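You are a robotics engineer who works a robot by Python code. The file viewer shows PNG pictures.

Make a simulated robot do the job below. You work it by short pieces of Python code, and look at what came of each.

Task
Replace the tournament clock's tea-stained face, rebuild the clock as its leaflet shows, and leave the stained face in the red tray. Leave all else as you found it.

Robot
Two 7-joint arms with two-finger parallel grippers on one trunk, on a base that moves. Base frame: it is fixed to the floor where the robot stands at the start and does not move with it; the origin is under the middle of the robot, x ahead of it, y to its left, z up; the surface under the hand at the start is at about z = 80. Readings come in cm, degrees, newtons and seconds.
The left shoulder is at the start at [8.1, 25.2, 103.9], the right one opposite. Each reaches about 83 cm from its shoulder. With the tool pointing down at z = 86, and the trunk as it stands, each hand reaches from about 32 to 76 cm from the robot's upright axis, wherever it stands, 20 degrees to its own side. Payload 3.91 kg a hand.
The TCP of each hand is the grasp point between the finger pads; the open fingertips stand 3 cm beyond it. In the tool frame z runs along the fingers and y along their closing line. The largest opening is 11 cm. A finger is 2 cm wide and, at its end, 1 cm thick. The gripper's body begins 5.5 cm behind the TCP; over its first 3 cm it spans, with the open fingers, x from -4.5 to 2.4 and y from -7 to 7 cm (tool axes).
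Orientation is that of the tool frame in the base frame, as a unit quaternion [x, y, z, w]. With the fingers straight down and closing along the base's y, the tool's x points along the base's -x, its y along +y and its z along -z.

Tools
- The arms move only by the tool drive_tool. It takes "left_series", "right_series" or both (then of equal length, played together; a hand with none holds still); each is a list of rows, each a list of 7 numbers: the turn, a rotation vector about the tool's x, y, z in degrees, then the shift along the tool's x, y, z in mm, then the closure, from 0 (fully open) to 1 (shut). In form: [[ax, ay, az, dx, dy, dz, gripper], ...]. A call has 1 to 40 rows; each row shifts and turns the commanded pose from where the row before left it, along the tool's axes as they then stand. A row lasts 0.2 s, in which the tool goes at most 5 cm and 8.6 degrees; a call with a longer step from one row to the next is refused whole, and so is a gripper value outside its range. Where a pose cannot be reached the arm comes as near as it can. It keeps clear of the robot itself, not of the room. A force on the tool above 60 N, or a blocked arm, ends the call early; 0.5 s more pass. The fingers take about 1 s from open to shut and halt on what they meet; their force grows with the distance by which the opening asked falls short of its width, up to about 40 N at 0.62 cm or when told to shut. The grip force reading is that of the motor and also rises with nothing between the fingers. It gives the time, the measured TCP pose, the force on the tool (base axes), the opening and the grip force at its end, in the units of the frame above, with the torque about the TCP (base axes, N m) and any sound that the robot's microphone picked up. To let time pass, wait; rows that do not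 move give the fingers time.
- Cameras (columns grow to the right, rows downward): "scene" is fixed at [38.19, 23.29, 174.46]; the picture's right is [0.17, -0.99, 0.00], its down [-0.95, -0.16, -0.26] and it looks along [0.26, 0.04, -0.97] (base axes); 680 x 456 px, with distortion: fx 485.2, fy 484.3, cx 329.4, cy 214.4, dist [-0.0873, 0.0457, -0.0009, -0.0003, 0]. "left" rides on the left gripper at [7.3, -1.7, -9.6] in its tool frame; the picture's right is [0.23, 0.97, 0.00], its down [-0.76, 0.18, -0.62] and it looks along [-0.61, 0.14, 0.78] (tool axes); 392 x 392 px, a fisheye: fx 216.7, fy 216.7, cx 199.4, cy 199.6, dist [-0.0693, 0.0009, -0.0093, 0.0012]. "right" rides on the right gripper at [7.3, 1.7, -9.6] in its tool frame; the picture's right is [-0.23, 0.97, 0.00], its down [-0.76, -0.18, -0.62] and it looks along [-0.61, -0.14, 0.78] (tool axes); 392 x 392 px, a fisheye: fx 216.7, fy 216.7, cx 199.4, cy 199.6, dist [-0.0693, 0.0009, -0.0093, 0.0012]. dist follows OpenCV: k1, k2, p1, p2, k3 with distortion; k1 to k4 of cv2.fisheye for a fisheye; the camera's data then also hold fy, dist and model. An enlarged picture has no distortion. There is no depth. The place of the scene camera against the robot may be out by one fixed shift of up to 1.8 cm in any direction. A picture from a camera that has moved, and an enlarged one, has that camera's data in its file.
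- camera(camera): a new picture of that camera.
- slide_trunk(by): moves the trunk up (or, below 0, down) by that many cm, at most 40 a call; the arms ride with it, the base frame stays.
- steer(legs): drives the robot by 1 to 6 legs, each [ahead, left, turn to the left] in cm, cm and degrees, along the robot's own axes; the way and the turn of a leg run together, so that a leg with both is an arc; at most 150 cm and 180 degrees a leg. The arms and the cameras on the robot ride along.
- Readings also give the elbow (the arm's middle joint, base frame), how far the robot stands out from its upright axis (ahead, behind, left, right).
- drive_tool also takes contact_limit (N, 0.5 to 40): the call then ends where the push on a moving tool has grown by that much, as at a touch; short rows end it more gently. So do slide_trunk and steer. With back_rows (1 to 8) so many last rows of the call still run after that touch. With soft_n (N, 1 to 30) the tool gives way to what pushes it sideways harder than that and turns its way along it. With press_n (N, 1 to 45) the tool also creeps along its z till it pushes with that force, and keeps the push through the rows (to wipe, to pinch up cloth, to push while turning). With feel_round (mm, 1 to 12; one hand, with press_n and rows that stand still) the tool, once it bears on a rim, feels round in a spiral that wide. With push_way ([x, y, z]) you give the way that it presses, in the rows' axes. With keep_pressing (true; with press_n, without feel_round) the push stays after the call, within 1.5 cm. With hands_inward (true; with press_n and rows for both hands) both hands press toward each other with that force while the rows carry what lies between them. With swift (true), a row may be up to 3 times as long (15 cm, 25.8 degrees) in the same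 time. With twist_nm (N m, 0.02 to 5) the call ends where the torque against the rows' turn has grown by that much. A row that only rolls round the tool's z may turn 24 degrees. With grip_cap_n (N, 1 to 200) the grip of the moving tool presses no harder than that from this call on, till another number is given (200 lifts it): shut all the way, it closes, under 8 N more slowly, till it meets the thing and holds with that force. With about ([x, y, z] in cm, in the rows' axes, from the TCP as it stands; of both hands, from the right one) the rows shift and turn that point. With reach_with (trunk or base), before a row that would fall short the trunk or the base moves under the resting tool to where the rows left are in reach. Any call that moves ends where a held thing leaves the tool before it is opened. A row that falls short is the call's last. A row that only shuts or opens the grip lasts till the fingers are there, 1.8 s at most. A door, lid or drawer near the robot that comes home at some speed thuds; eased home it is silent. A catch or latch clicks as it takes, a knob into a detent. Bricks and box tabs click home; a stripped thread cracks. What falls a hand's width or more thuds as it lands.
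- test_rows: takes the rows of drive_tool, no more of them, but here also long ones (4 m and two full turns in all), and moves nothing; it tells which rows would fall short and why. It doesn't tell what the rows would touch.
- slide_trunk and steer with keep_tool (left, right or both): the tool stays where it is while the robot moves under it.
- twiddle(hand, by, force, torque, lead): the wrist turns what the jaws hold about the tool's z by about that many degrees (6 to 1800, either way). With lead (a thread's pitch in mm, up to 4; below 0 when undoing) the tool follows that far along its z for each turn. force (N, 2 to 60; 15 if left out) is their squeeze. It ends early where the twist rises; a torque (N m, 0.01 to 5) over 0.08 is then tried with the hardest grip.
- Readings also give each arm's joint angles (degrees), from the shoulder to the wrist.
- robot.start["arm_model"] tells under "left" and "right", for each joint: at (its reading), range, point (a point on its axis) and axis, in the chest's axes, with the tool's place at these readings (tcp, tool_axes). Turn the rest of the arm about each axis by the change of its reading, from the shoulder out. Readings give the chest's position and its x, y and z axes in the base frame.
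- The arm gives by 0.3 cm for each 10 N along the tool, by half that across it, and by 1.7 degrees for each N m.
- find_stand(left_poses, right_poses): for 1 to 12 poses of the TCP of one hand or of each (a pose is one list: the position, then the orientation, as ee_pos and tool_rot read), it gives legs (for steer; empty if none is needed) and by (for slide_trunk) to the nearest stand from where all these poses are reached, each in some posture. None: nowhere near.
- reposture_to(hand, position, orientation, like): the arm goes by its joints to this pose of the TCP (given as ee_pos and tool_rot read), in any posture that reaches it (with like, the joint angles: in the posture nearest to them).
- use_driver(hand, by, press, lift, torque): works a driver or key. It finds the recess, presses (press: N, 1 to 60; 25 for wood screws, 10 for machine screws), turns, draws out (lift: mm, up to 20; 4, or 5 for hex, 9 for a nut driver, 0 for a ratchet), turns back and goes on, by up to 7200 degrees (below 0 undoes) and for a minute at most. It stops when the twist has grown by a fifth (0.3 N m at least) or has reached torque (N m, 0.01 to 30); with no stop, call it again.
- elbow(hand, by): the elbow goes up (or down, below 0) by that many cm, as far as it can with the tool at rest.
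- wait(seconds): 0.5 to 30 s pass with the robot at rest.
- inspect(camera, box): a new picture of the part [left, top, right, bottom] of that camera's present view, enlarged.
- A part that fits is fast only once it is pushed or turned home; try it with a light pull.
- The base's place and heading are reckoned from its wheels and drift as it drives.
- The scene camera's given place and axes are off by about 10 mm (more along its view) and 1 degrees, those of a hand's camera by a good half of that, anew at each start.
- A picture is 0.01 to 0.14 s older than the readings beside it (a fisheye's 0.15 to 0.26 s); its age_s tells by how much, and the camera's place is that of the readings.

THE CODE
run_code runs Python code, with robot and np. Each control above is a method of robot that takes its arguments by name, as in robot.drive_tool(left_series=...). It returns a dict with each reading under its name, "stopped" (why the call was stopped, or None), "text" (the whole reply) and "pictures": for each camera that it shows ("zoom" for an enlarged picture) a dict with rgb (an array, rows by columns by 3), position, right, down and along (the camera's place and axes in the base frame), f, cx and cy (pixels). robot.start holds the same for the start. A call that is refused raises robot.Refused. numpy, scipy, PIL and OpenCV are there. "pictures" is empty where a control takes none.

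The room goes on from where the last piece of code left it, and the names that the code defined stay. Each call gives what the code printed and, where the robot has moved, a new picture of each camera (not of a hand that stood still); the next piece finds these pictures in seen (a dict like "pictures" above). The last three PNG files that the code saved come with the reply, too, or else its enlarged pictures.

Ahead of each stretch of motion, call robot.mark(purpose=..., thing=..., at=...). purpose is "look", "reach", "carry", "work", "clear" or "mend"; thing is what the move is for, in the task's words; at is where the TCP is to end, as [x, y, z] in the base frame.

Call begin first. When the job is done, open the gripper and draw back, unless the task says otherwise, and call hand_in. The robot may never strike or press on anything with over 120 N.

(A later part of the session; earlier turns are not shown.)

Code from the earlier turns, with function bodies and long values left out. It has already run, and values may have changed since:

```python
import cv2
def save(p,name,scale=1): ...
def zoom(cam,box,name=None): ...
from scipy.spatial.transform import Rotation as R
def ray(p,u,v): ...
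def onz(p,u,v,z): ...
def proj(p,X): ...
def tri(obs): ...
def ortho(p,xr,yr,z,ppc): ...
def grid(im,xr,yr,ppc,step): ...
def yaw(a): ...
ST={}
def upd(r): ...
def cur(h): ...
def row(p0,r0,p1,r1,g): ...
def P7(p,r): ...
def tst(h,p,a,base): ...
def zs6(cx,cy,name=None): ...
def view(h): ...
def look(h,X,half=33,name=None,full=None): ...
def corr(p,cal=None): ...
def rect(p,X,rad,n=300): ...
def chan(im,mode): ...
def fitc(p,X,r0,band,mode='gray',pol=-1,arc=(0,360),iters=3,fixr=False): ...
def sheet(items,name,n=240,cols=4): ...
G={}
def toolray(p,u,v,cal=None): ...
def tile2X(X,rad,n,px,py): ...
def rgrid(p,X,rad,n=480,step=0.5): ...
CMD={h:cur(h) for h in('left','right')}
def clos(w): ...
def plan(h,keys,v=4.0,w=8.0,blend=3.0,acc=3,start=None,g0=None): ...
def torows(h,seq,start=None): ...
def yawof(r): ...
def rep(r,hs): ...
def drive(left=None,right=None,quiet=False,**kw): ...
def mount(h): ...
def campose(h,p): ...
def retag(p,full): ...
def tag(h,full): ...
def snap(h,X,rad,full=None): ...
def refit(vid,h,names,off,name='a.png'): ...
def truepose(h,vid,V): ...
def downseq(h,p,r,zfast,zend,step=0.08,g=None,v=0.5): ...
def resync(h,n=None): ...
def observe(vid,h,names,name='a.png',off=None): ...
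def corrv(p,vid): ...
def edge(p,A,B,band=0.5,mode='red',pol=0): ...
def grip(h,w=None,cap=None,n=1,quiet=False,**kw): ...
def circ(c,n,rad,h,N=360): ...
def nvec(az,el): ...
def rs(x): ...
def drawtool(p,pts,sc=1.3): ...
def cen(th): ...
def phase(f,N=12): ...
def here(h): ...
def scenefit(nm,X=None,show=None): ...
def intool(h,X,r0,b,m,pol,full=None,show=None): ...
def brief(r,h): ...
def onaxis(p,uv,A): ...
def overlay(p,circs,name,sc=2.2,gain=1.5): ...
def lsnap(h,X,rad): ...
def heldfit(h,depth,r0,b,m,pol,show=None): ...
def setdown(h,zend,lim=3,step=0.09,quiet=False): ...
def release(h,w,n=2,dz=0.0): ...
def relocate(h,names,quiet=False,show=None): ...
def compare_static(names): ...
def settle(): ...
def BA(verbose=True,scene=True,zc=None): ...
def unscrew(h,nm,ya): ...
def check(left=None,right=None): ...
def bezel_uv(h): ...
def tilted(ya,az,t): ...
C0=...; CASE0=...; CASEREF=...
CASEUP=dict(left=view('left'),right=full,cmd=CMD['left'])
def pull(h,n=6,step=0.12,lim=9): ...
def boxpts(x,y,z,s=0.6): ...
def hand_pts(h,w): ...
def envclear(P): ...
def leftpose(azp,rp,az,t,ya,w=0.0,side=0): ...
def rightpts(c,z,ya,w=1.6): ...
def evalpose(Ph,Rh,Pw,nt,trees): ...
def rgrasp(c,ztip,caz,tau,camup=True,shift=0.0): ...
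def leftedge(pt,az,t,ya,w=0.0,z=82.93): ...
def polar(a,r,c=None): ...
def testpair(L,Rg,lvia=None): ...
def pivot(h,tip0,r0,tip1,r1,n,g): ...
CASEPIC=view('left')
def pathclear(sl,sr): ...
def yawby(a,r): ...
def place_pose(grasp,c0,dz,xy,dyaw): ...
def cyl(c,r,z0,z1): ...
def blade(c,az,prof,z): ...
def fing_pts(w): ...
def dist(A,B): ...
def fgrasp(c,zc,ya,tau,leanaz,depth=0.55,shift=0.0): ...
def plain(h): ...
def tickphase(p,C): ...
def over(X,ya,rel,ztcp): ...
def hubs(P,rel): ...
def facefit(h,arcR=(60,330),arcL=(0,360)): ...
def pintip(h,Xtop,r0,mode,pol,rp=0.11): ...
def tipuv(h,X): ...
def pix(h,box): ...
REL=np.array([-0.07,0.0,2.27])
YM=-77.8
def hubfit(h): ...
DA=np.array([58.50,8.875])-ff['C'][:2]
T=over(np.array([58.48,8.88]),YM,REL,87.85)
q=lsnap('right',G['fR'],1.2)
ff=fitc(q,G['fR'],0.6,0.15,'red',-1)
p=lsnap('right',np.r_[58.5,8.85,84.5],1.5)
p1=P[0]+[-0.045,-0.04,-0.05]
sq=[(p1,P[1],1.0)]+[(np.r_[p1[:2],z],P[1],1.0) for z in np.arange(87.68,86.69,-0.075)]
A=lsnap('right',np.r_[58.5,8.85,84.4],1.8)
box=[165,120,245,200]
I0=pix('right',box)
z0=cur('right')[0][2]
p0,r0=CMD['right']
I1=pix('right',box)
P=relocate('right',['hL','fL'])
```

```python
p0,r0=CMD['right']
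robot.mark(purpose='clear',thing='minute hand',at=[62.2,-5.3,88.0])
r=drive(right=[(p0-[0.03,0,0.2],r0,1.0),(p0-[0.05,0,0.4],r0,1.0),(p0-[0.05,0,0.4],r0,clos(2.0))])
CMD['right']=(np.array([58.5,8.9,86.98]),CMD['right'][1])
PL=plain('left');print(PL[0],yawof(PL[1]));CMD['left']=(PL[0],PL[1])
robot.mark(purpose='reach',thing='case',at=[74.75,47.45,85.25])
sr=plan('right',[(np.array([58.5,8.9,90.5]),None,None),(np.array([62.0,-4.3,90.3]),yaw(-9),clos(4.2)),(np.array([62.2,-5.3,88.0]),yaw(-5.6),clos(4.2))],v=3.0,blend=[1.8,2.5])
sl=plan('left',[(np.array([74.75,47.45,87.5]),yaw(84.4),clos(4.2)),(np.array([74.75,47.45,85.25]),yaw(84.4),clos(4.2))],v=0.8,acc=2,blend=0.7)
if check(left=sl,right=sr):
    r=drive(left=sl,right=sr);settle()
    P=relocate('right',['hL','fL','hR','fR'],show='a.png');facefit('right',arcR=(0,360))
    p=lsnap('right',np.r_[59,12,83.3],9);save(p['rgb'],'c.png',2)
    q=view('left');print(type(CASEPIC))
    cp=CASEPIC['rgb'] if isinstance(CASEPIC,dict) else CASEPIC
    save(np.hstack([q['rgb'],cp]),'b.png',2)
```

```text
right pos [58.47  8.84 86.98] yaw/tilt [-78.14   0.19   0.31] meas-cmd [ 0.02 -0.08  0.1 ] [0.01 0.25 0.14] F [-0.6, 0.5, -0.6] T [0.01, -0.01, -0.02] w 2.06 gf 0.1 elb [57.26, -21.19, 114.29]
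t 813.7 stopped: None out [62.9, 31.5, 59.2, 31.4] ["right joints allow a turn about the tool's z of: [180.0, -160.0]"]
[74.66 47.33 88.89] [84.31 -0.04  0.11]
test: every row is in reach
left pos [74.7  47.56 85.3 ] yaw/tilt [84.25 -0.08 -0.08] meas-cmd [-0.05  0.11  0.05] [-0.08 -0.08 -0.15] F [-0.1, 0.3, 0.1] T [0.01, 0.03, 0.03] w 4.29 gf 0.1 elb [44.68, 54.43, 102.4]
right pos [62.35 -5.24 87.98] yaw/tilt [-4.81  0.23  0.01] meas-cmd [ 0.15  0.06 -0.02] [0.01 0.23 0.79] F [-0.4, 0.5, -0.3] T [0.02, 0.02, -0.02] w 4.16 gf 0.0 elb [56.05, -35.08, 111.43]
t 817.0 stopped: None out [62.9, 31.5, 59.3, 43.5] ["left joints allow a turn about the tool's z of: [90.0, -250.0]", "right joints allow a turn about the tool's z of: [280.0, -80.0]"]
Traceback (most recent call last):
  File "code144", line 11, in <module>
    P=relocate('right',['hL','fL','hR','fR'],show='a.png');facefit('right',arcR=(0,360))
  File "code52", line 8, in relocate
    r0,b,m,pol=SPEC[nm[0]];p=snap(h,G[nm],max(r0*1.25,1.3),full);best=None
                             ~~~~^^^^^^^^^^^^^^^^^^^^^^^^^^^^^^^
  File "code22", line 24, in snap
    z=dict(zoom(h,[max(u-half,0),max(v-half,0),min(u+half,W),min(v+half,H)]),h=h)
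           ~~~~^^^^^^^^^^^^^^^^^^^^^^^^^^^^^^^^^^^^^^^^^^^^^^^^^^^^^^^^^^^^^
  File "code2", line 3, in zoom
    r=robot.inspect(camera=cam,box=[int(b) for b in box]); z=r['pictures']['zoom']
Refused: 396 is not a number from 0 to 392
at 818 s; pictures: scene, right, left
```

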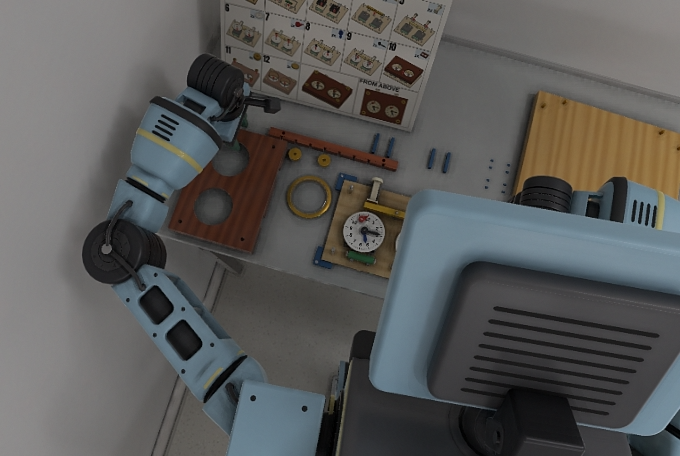

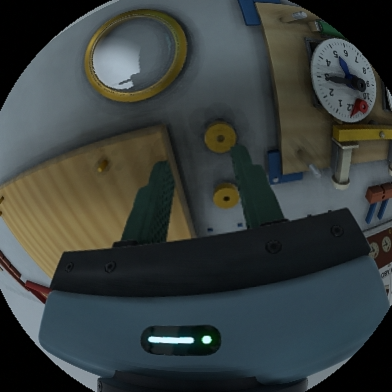

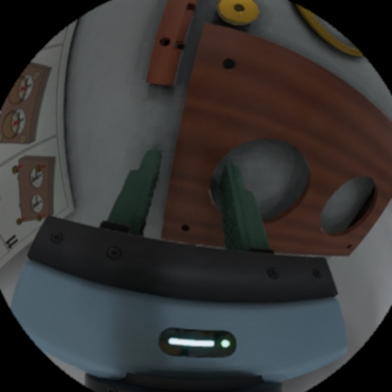

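```python
P=relocate('right',['hR','fR'],show='a.png')
X=np.r_[G['hR'][:2],82.93];p=lsnap('right',X,4.8);f=fitc(p,X,4.03,0.25,'gray',-1);o=p['position'];print(f['C'],f['r'],o+(f['C']-o)*4.03/f['r'])
im=[cv2.resize(p['rgb'],(560,560)),rgrid(p,np.r_[G['hR'][:2],83.1],4.3,n=560,step=1),rgrid(p,np.r_[G['hR'][:2],83.95],4.3,n=560,step=1)]
save(np.hstack(im),'c.png')
q=view('left');cp=CASEPIC['rgb'] if isinstance(CASEPIC,dict) else CASEPIC
save(np.hstack([q['rgb'],cp]),'b.png',2)
print(type(C0),type(CASEUP),CASE0,CASEREF)
```

```text
reloc right [62.29 -5.31 88.04] [-4.81  0.18 -0.08] corr [-0.04  0.03  0.03 -0.08 -0.02 -0.09] res 1.0 [('hR', 0.62), ('fR', 0.61)]
[58.47  8.88 82.93] 4.047161786817376 [58.46  8.83 82.99]
<class 'dict'> <class 'dict'> (array([60.  , 24.39, 86.15]), Rotation.from_matrix(array([[ 1. , -0.1, -0. ],
                            [-0.1, -1. , -0. ],
                            [ 0. ,  0. , -1. ]]))) (array([60.05, 24.39, 86.22]), Rotation.from_matrix(array([[ 0.99, -0.11, -0.  ],
                            [-0.11, -0.99,  0.  ],
                            [-0.  , -0.  , -1.  ]])))
at 818 s; pictures: a.png, c.png, b.png
```

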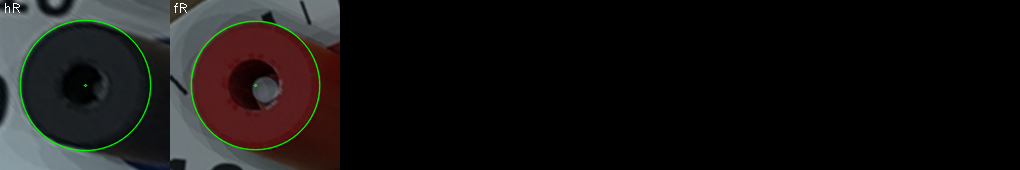

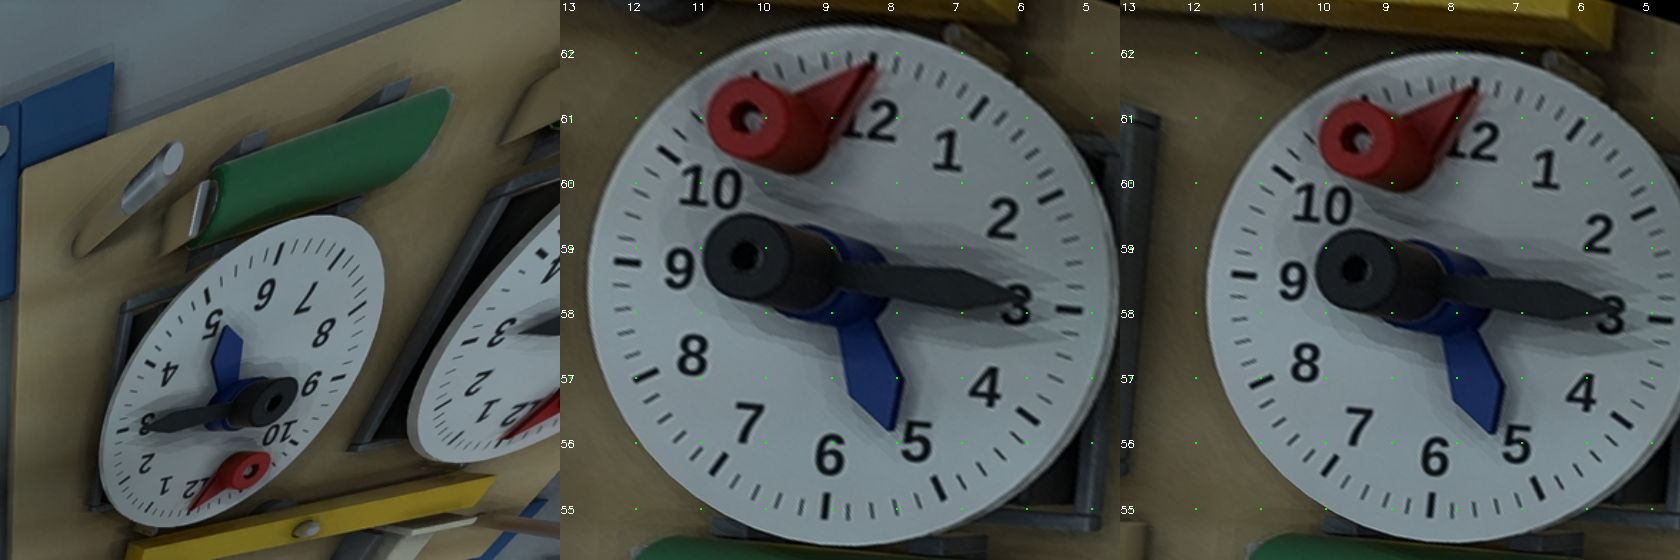

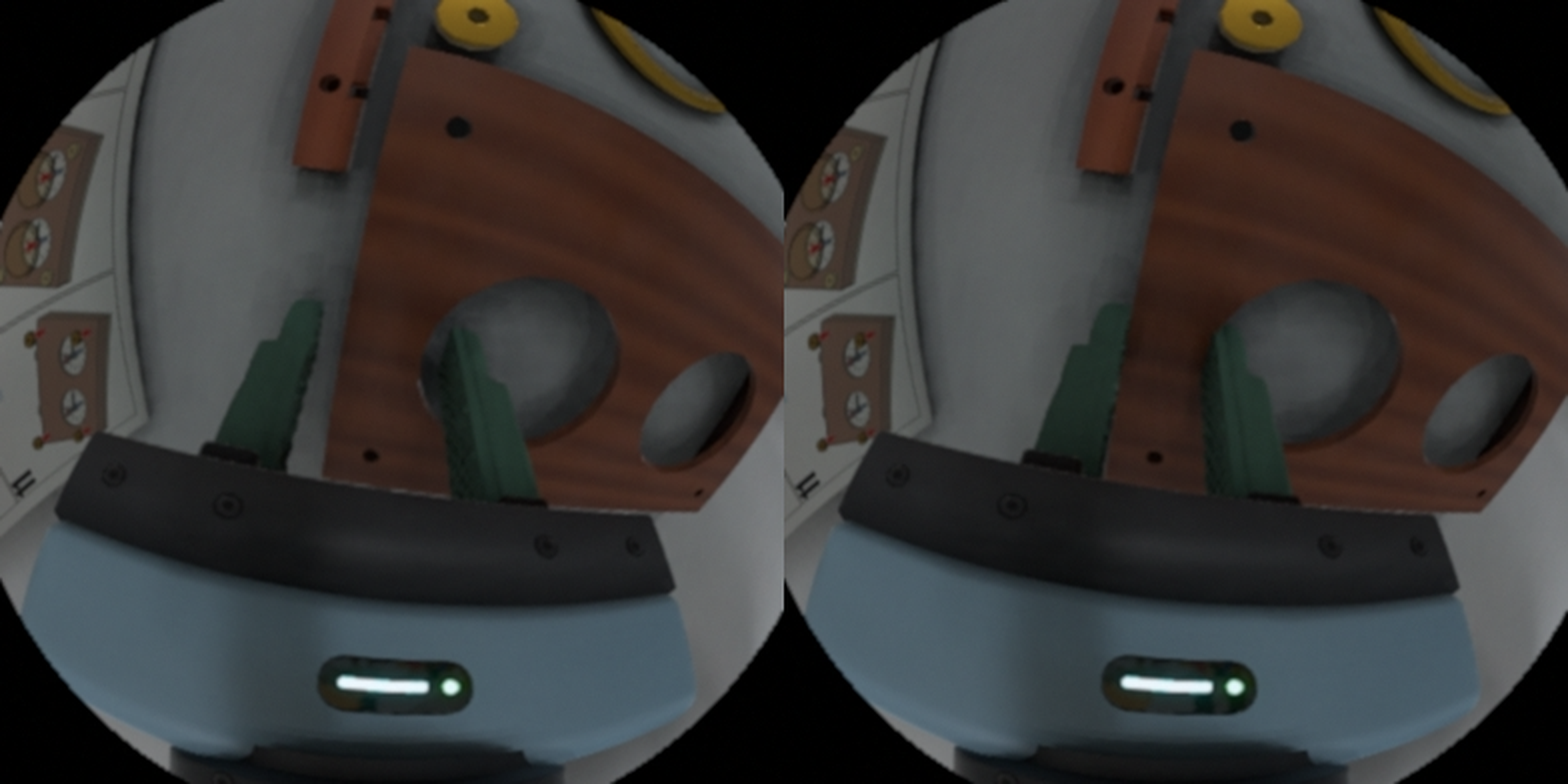

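```python
CMD['right']=P
r=grip('left',cap=200);settle()
CG=view('left');PL=plain('left');CMD['left']=(0.5*(PL[0]+CMD['left'][0]),CMD['left'][1]);print(ST['left_gripper_width'],CMD['left'][0])
robot.mark(purpose='carry',thing='case',at=[60.05,24.39,86.22])
p0=CMD['left'][0]
sq=plan('left',[(np.r_[p0[:2],91.7],None,None),(np.array([68.0,35.0,91.9]),yaw(135),None),(np.array([60.05,24.39,91.7]),yaw(173.95),None)],v=2.6,w=5.5,blend=[2.0,7],acc=4)
print(len(sq))
if abs(ST['left_gripper_width']-2.66)<0.15 and check(left=sq):
    r=drive(left=sq);settle();settle()
    print(ST['left_mean force'],ST['left_torque'])
    q=view('left');save(np.hstack([q['rgb'],CASEUP['rgb']]),'b.png',2)
```

```text
left pos [74.71 47.55 85.3 ] yaw/tilt [84.25 -0.08 -0.08] meas-cmd [-0.04  0.1   0.05] [-0.08 -0.08 -0.15] F [-0.2, 0.0, 0.2] T [0.01, 0.0, 0.0] w 2.67 gf 40.4 elb [44.68, 54.43, 102.4]
t 818.3 stopped: None out [62.9, 31.5, 59.3, 43.5] ["left joints allow a turn about the tool's z of: [90.0, -250.0]"]
2.67 [74.73 47.51 85.26]
23
test: every row is in reach
left pos [60.22 24.48 91.72] yaw/tilt [173.81   0.23   0.01] meas-cmd [0.17 0.09 0.02] [ 0.01  0.23 -0.14] F [0.1, 0.1, -2.6] T [0.19, 0.01, 0.02] w 2.67 gf 40.0 elb [47.82, 52.02, 104.82]
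t 823.7 stopped: None out [52.7, 31.5, 57.1, 43.5] ["left joints allow a turn about the tool's z of: [230.0, -100.0]"]
[0.08, -0.03, -2.37] [0.19, 0.0, -0.01]
Traceback (most recent call last):
  File "code146", line 11, in <module>
    q=view('left');save(np.hstack([q['rgb'],CASEUP['rgb']]),'b.png',2)
                                            ~~~~~~^^^^^^^
KeyError: 'rgb'
at 825 s; pictures: scene, left
```

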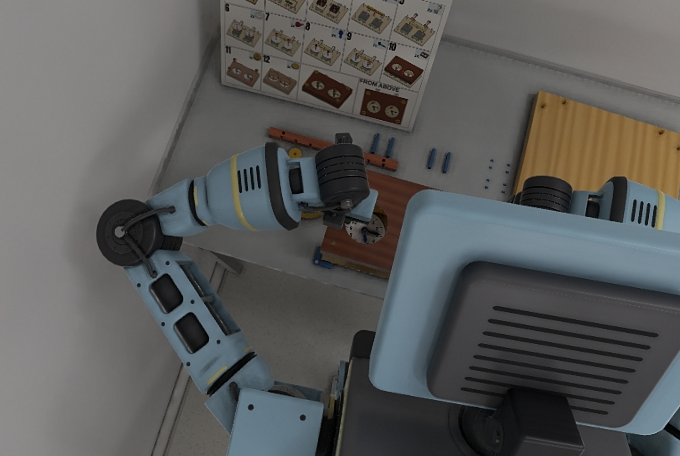

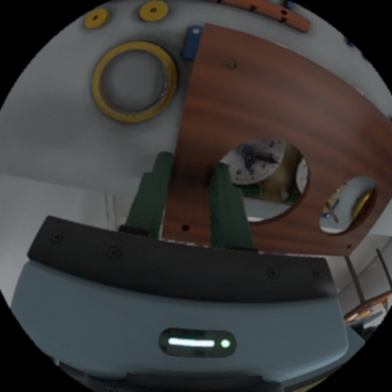

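```python
print({k:(type(v).__name__) for k,v in CASEUP.items()});print({k:(type(v).__name__) for k,v in C0.items()})
qr=view('right');q=view('left')
save(np.hstack([q['rgb'],qr['rgb']]),'b.png',2)
```

```text
{'left': 'dict', 'right': 'dict', 'cmd': 'tuple'}
{('left', 'nBL'): 'dict', ('left', 'nFL'): 'dict', ('left', 'nBR'): 'dict', ('left', 'nFR'): 'dict', ('left', 'full'): 'dict', ('right', 'full'): 'dict', ('right', 'nBR'): 'dict', ('right', 'nFR'): 'dict'}
at 825 s; pictures: b.png
```

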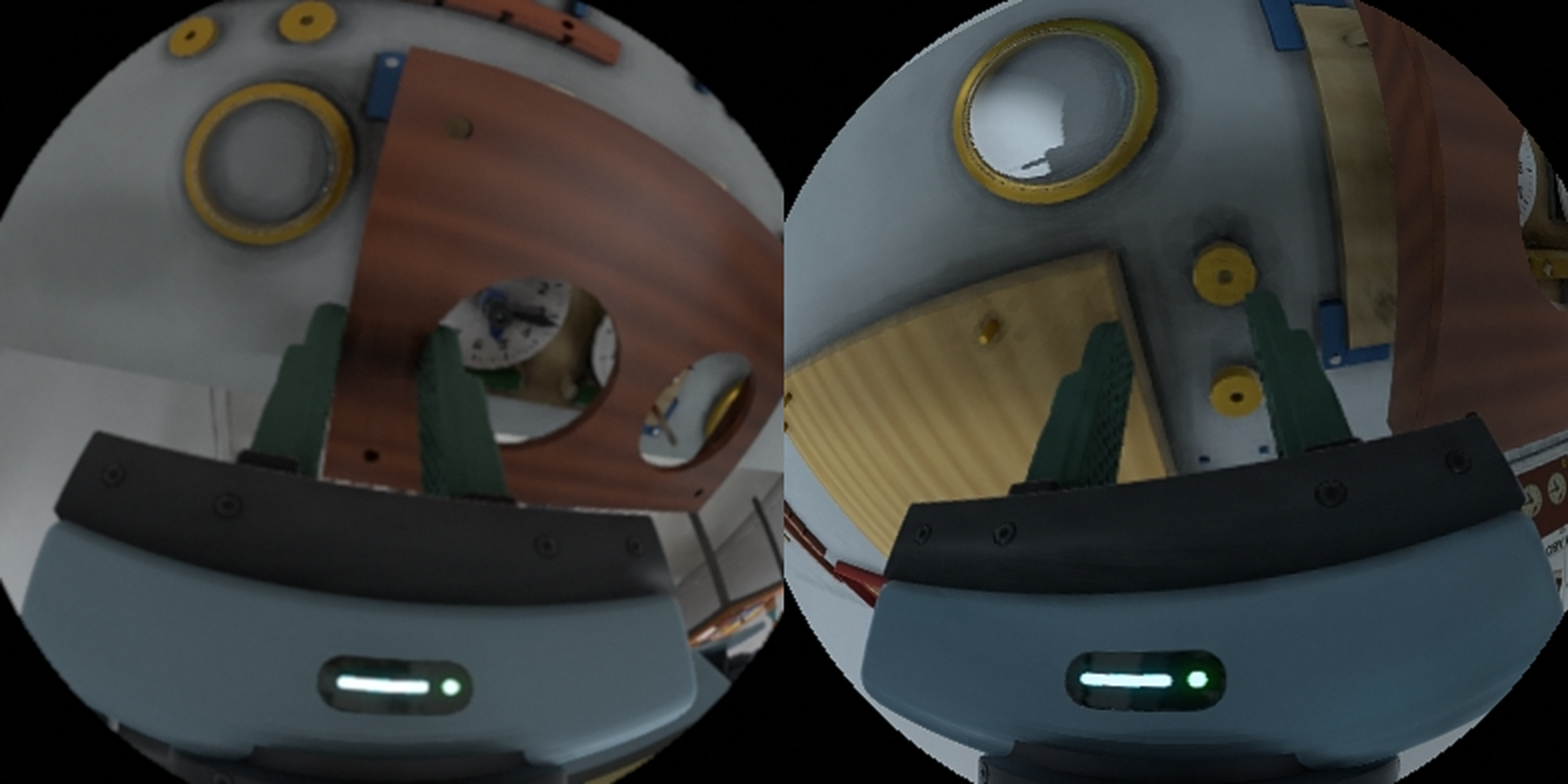

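```python
P=relocate('left',['hL','sBL'],show='a.png');print('reading',cur('left')[0])
def holes(h,P,depth=2.27,names=('nBL','nFL','nFR'),show=None,guess=None):
    out={};items=[]
    for nm in names:
        loc=CASEREF[1].inv().apply(np.r_[G[nm][:2],CASEREF[0][2]-depth]-CASEREF[0])
        X=P[0]+P[1].apply(loc);p=lsnap(h,X,1.1);best=None
        for dx in(-.25,0,.25):
            for dy in(-.25,0,.25):
                f=fitc(p,X+[dx,dy,0],0.33,0.14,'red',1);sc=f['rms']+0.2*abs(f['r']-0.33)
                if best is None or sc<best[0]: best=(sc,f)
        f=best[1];out[nm]=f['C'];items.append((p,f['C'],0.8,nm,f));print(nm,f['C'],round(f['r'],3),round(f['rms'],3),'minus stud',f['C'][:2]-G[nm][:2])
    if show: sheet(items,show,n=260,cols=len(items))
    return out
Hs=holes('left',P,show='c.png')
def rigid(Hs):
    A=np.array([Hs[k][:2] for k in Hs]);B=np.array([G[k][:2] for k in Hs]);a=A-A.mean(0);b=B-B.mean(0)
    z=np.sum((b[:,0]+1j*b[:,1])*np.conj(a[:,0]+1j*a[:,1]))/np.sum(a**2);return np.degrees(np.angle(z)),abs(z),A.mean(0),B.mean(0)
print(rigid(Hs))
print(CASEUP['cmd'][0],yawof(CASEUP['cmd'][1]))
save(np.hstack([q['rgb'],CASEUP['left']['rgb'],C0[('left','full')]['rgb']]),'b.png',1.4)
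```

```text
reloc left [59.84 24.36 91.12] [174.13   0.41  -0.03] corr [ 0.02  0.11  0.44 -0.26 -0.15 -0.49] res 1.7 [('hL', 0.61), ('sBL', 0.25)]
reading [60.23 24.51 91.71]
nBL [67.42 23.05 88.84] 0.379 0.002 minus stud [-0.13 -0.19]
nFL [54.64 24.31 88.86] 0.378 0.006 minus stud [-0.1  -0.16]
nFR [52.8   4.67 88.92] 0.353 0.013 minus stud [-0.04  0.01]
(np.float64(0.03223029446066164), np.float64(1.007796300885933), array([58.29, 17.34]), array([58.38, 17.45]))
[60.   24.39 91.7 ] [174.4   0.   -0. ]
at 825 s; pictures: a.png, c.png, b.png
```

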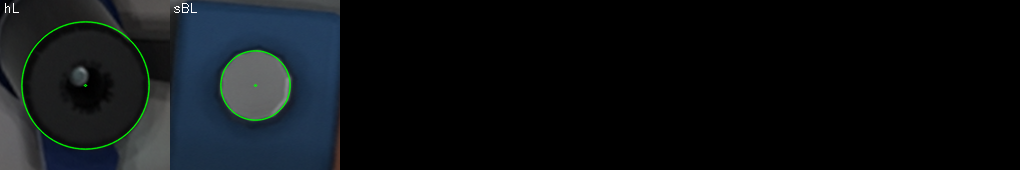

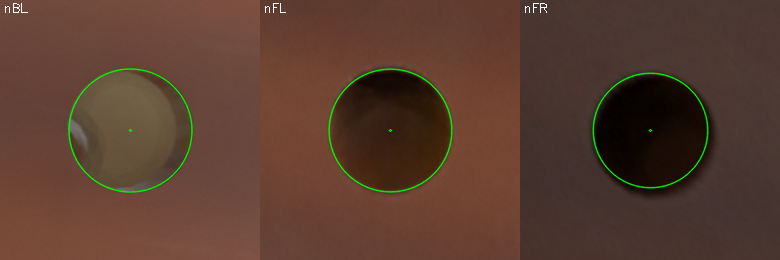

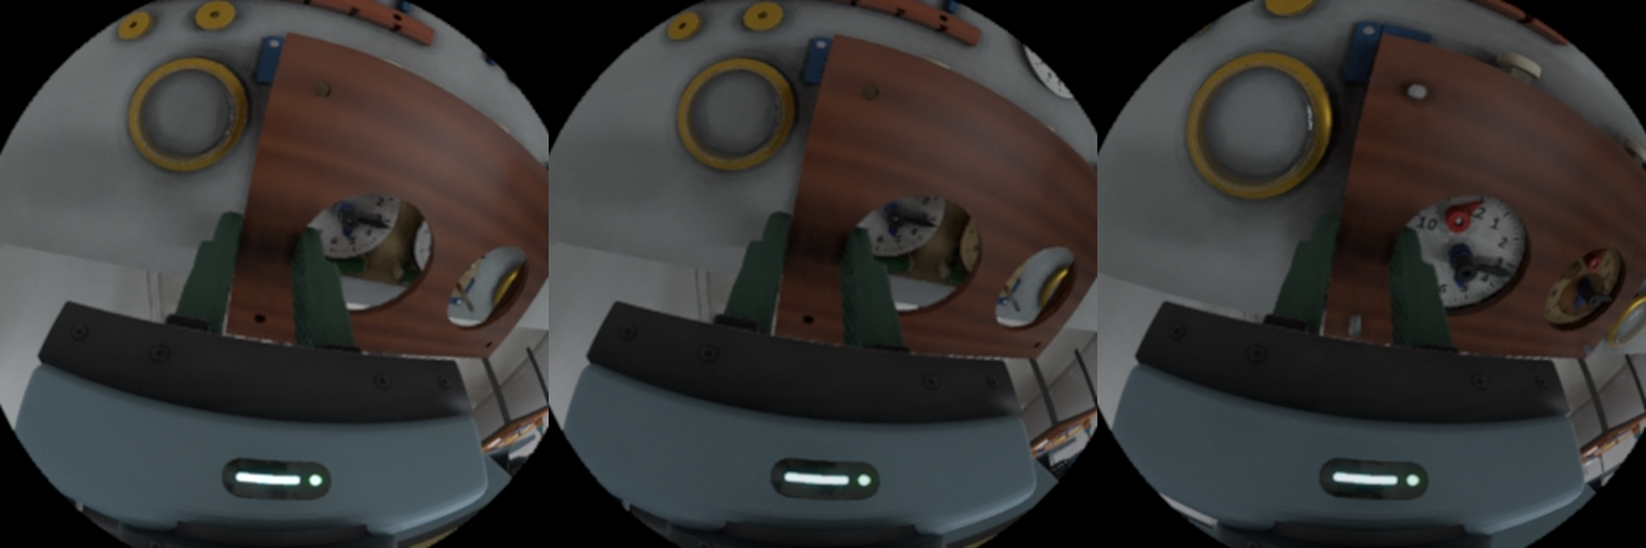

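```python
def shift(a,b,u,v,n=14):
    ga=cv2.cvtColor(a,cv2.COLOR_RGB2GRAY).astype(np.float32);gb=cv2.cvtColor(b,cv2.COLOR_RGB2GRAY).astype(np.float32)
    A=ga[v-n:v+n,u-n:u+n];B=gb[v-n:v+n,u-n:u+n];M=np.eye(2,3,dtype=np.float32)
    try: c,M=cv2.findTransformECC(A,B,M,cv2.MOTION_TRANSLATION,(3,100,1e-5),None,3)
    except Exception: return None
    return np.round(M[:,2],2),round(c,3)
q=view('left');old=CASEUP['left']
for nm,u,v,n in[('holeBL',229,64,9),('holeFL',186,228,7),('holeFR',349,246,6),('screwBL',196,32,7),('bezel',135,82,48),('hubL',250,158,10),('stud via window',331,212,7),('nut',154,14,13)]:
    print(nm,shift(old['rgb'],q['rgb'],u,v,n))
P=relocate('left',['hL']);Hs=holes('left',P);print(rigid(Hs))
tp,tr=campose('left',old);print('old pose',tp,yawof(tr));tp,tr=campose('left',q);print('now',tp,yawof(tr));tp,tr=campose('left',C0[('left','full')]);print('seated',tp,yawof(tr))
```

```text
holeBL None
holeFL (array([ 0.15, -0.73], dtype=float32), 0.986)
holeFR (array([ 0.09, -0.21], dtype=float32), 0.85)
screwBL (array([ 1.36, -0.63], dtype=float32), 0.946)
bezel (array([ 0.5 , -0.12], dtype=float32), 0.98)
hubL (array([2.13, 0.63], dtype=float32), 0.98)
stud via window (array([ 1.72, -0.23], dtype=float32), 0.94)
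nut (array([ 0.58, -0.76], dtype=float32), 0.987)
reloc left [60.16 24.54 91.65] [173.68   0.3   -0.04] corr [ 0.    0.   -0.    0.06  0.04  0.04] res 0.0 [('hL', 0.61)]
nBL [67.74 23.18 89.38] 0.379 0.002 minus stud [ 0.18 -0.06]
nFL [54.96 24.53 89.38] 0.379 0.005 minus stud [0.23 0.06]
nFR [52.94  4.88 89.44] 0.37 0.016 minus stud [0.1  0.22]
(np.float64(0.5135608261370335), np.float64(1.0065267006992722), array([58.55, 17.53]), array([58.38, 17.45]))
old pose [60.08 24.31 91.83] [173.95   0.18   0.09]
now [60.1  24.51 91.61] [173.68   0.3   -0.05]
seated [60.03 24.4  86.19] [174.     0.27   0.13]
at 825 s; pictures: 1043_zoom.png, 1044_zoom.png, 1045_zoom.png
```

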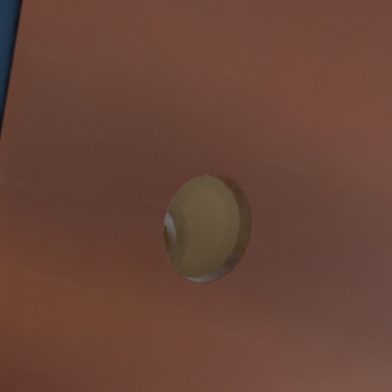

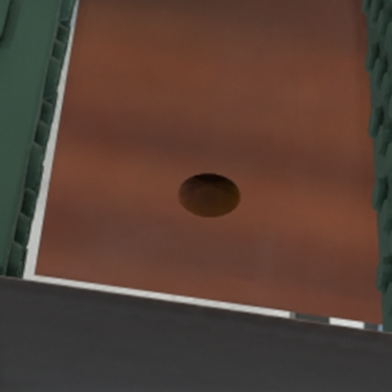

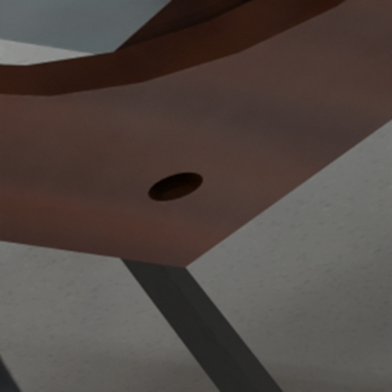

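```python
CMD['left']=P
rt=R.from_euler('z',0.45,degrees=True)*P[1]
T=P[0]+[-0.15,-0.05,0];T[2]=88.25
sq=plan('left',[(np.r_[T[:2],90.3],rt,None),(T,rt,None)],v=0.5,acc=2,blend=0.5)
r=drive(left=sq,contact_limit=5);settle();print(ST['left_mean force'])
P=relocate('left',['hL','fL'],show='a.png');Hs=holes('left',P,depth=2.33,show='c.png');print(rigid(Hs))
PR=plain('right');ims=[]
for nm in('nFR','nBR'):
    p=lsnap('right',np.r_[G[nm][:2],85.9],1.3);ims.append(p['rgb'])
for nm in('nBL','nFL'):
    p=lsnap('left',np.r_[G[nm][:2],85.9],1.0);ims.append(p['rgb'])
save(np.clip(np.hstack(ims)*1.6,0,255).astype(np.uint8),'b.png')
```

```text
left pos [59.96 24.25 88.25] yaw/tilt [174.27   0.36  -0.33] meas-cmd [-0.05 -0.24  0.  ] [-0.28  0.06  0.14] F [0.2, -1.1, -1.4] T [0.18, 0.01, 0.02] w 2.67 gf 40.2 elb [47.56, 52.11, 103.28]
t 827.0 stopped: None out [52.6, 31.5, 57.2, 43.5] ["left joints allow a turn about the tool's z of: [230.0, -100.0]"]
[0.05, 0.0, -1.75]
reloc left [60.   24.39 88.24] [174.08   0.22  -0.26] corr [ 0.   -0.   -0.01  0.02  0.04 -0.  ] res 0.1 [('hL', 0.61), ('fL', 0.6)]
nBL [67.59 23.06 85.93] 0.379 0.002 minus stud [ 0.04 -0.18]
nFL [54.76 24.33 85.91] 0.366 0.007 minus stud [ 0.03 -0.14]
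nFR [52.87  4.58 86.04] 0.368 0.012 minus stud [ 0.03 -0.09]
(np.float64(0.10119586310152692), np.float64(1.002117849822889), array([58.41, 17.32]), array([58.38, 17.45]))
at 827 s; pictures: scene, left, a.png, c.png, b.png
```

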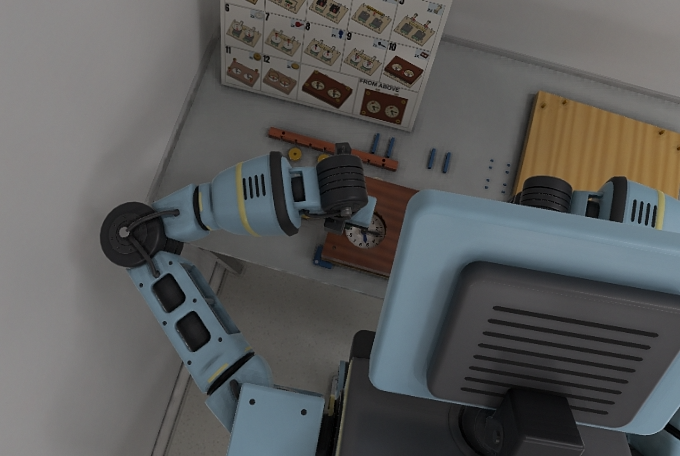

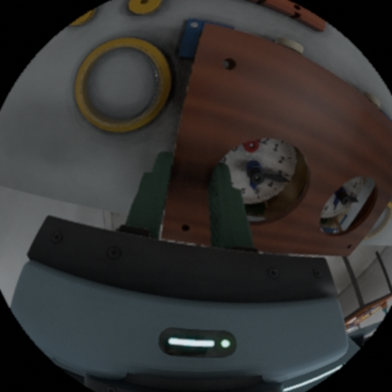

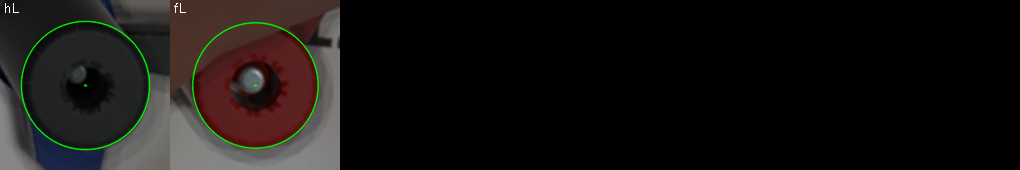

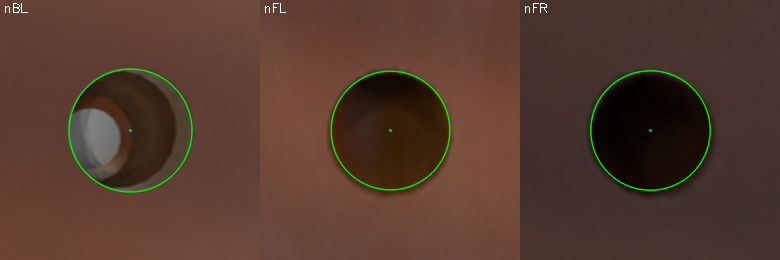

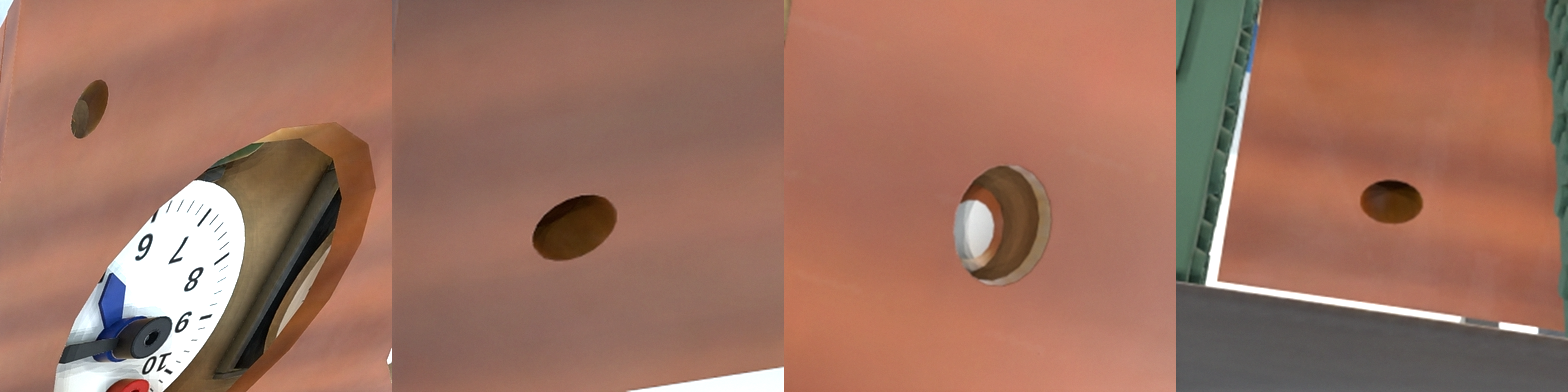

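```python
CMD['left']=P
p1=P[0]+[-0.03,0.12,-0.1]
sq=[(p1,P[1],1.0)]+[(np.r_[p1[:2],z],P[1],1.0) for z in np.arange(88.0,86.05,-0.13)]
r=drive(left=sq,contact_limit=4);settle();print(ST['left_mean force'],ST['left_torque'])
P=relocate('left',['hL','fL'])
PR=plain('right');ims=[]
for nm in('nFR','nBR'):
    p=lsnap('right',np.r_[G[nm][:2],84.3],1.3);ims.append(p['rgb'])
for nm in('nBL','nFL'):
    p=lsnap('left',np.r_[G[nm][:2],84.3],1.0);ims.append(p['rgb'])
save(np.clip(np.hstack(ims)*1.6,0,255).astype(np.uint8),'b.png')
save(np.hstack([view('left')['rgb'],C0[('left','full')]['rgb'],view('right')['rgb']]),'c.png',1.4)
```

```text
left pos [59.83 24.47 86.64] yaw/tilt [174.27   0.24  -0.22] meas-cmd [-0.14 -0.04  0.59] [0.04 0.02 0.19] F [-0.1, -0.2, -1.7] T [0.13, -0.04, -0.01] w 2.67 gf 39.8 elb [47.44, 52.71, 102.5]
t 831.3 stopped: stopped in row 16 (left hand): the force on the tool changed by as much as was asked; the commanded pose now lies on the row's line, as far along as the tool got out [52.6, 31.5, 57.3, 43.5] ["left joints allow a turn about the tool's z of: [230.0, -100.0]", "stopped in row 16 (left hand): the force on the tool changed by as much as was asked; the commanded pose now lies on the row's line, as far along as the tool got"]
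[0.05, -0.22, -1.91] [0.22, 0.02, 0.02]
reloc left [60.   24.59 86.6 ] [174.11   0.31  -0.13] corr [ 0.   -0.   -0.02  0.19  0.12 -0.  ] res 0.2 [('hL', 0.61), ('fL', 0.6)]
at 832 s; pictures: scene, left, b.png, c.png
```

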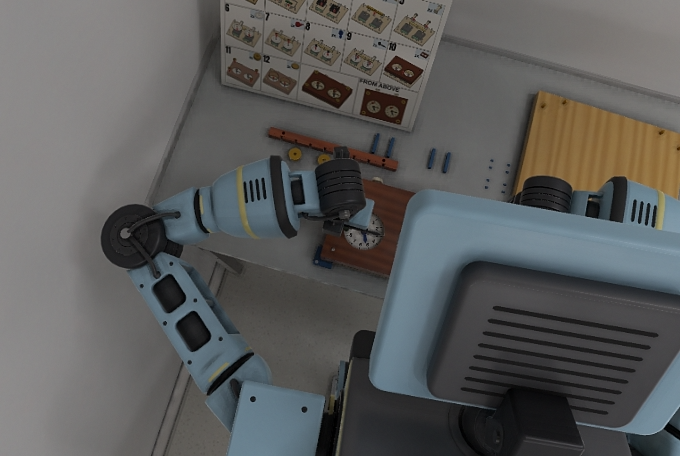

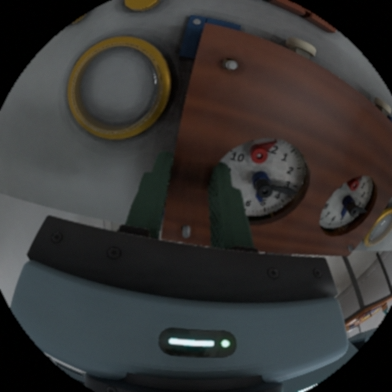

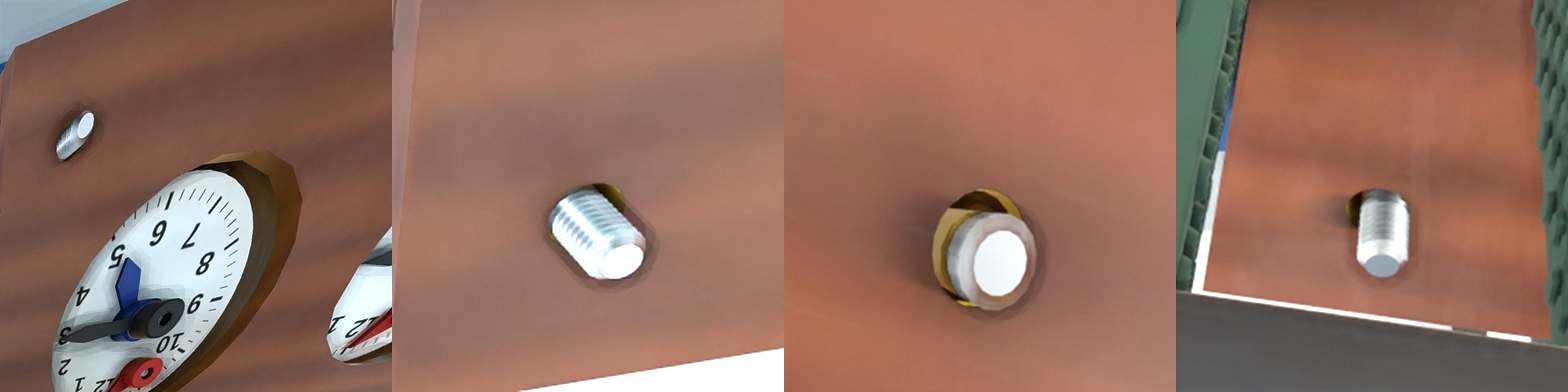

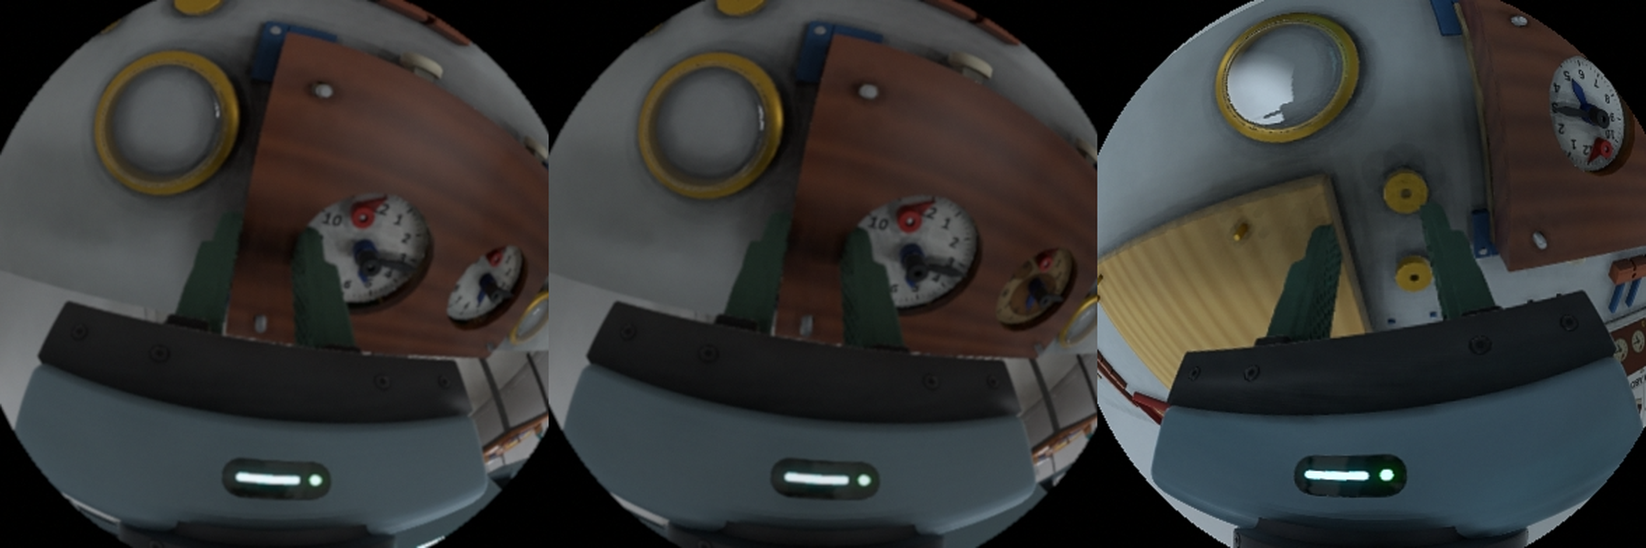

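```python
CMD['left']=P
p0=P[0]
sq=[(p0+[0,-0.04,-0.13],P[1],1.0),(p0+[0,-0.08,-0.26],P[1],1.0),(p0+[0,-0.1,-0.38],P[1],1.0),(p0+[0,-0.1,-0.46],P[1],1.0)]
r=drive(left=sq);settle();print(ST['left_mean force'],ST['left_torque'])
P=relocate('left',['hL','fL'])
ims=[];ims2=[]
for nm in('nFR','nBR'):
    ims.append(lsnap('right',np.r_[G[nm][:2],84.3],1.3)['rgb']);ims2.append(C0[('right',nm)]['rgb'])
for nm in('nBL','nFL'):
    ims.append(lsnap('left',np.r_[G[nm][:2],84.3],1.0)['rgb']);ims2.append(C0[('left',nm)]['rgb'])
save(np.clip(np.vstack([np.hstack(ims),np.hstack([cv2.resize(i,(392,392)) for i in ims2])])*1.6,0,255).astype(np.uint8),'b.png')
```

```text
left pos [60.02 24.37 86.18] yaw/tilt [174.27  -0.22  -0.13] meas-cmd [ 0.02 -0.12  0.04] [ 0.01 -0.53  0.16] F [-1.2, 0.2, 1.2] T [0.22, -0.18, 0.01] w 2.67 gf 39.7 elb [47.42, 52.46, 102.24]
t 832.7 stopped: None out [52.5, 31.5, 57.3, 43.5] ["left joints allow a turn about the tool's z of: [230.0, -100.0]"]
[-1.37, -0.12, 0.76] [0.18, -0.22, -0.01]
reloc left [59.97 24.45 86.2 ] [174.08  -0.26  -0.23] corr [-0.    0.   -0.04  0.03  0.05 -0.  ] res 0.2 [('hL', 0.61), ('fL', 0.6)]
at 833 s; pictures: scene, left, b.png
```

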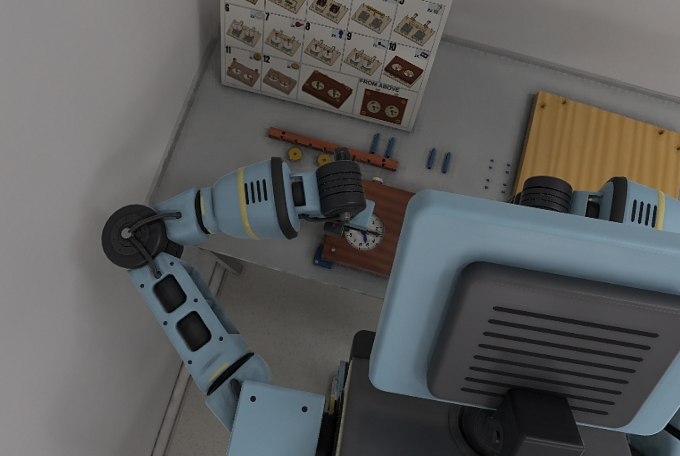

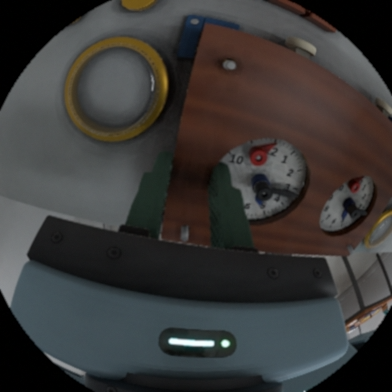

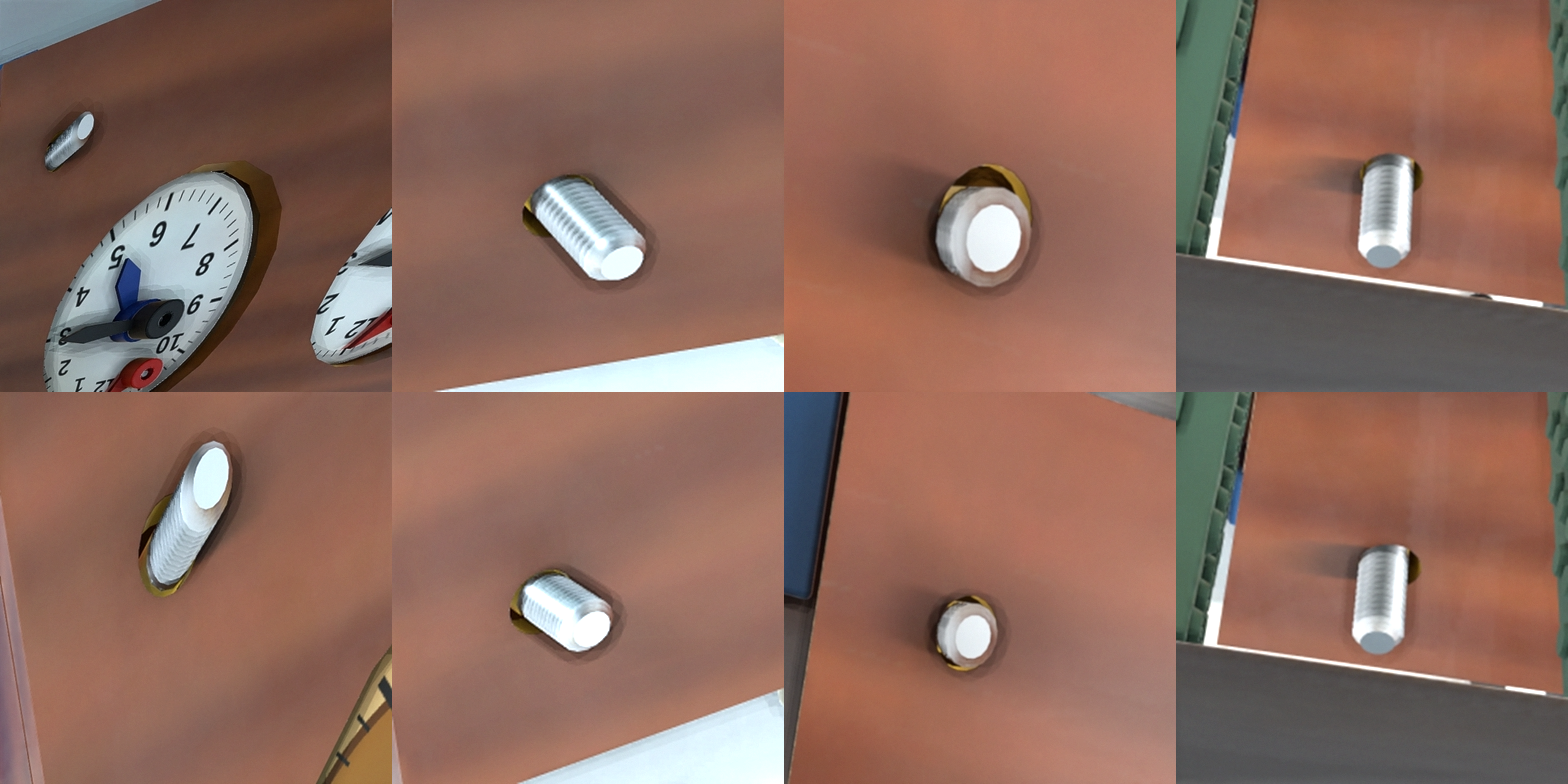

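```python
CMD['left']=P
def nutfit(h,xy,z=81.6,show=None):
    X=np.r_[xy,z];p=lsnap(h,X,1.9);f=fitc(p,X,1.26,0.35,'yel',-1);f=fitc(p,f['C'],1.26,0.15,'yel',-1)
    g=fitc(p,f['C'],0.28,0.12,'gray',1)
    print(h,'nut',f['C'],round(f['r'],3),round(f['rms'],3),'bore',g['C'][:2],round(g['r'],3),'phase',phase(f));return f,g,p
PR=plain('right');print(PR[0]);CMD['right']=PR
fFR,g,p=nutfit('right',(62.2,-3.65));fBR,g2,p2=nutfit('right',(68.3,-4.7))
save(np.hstack([overlay(p,[(fFR['C'],fFR['r'],(0,255,0)),(g['C'],g['r'],(0,255,0))],None,sc=480/392),rgrid(lsnap('right',np.r_[62.2,-6,82],4),np.r_[62.2,-6,82],4,step=1)]),'c.png')
```

```text
[62.35 -5.27 88.08]
right nut [62.24 -3.58 81.6 ] 1.283 0.01 bore [62.25 -3.59] 0.341 phase (9.8, 0.0087)
right nut [68.49 -4.66 81.6 ] 1.278 0.011 bore [68.5  -4.67] 0.34 phase (2.0, 0.0088)
at 833 s; pictures: c.png
```

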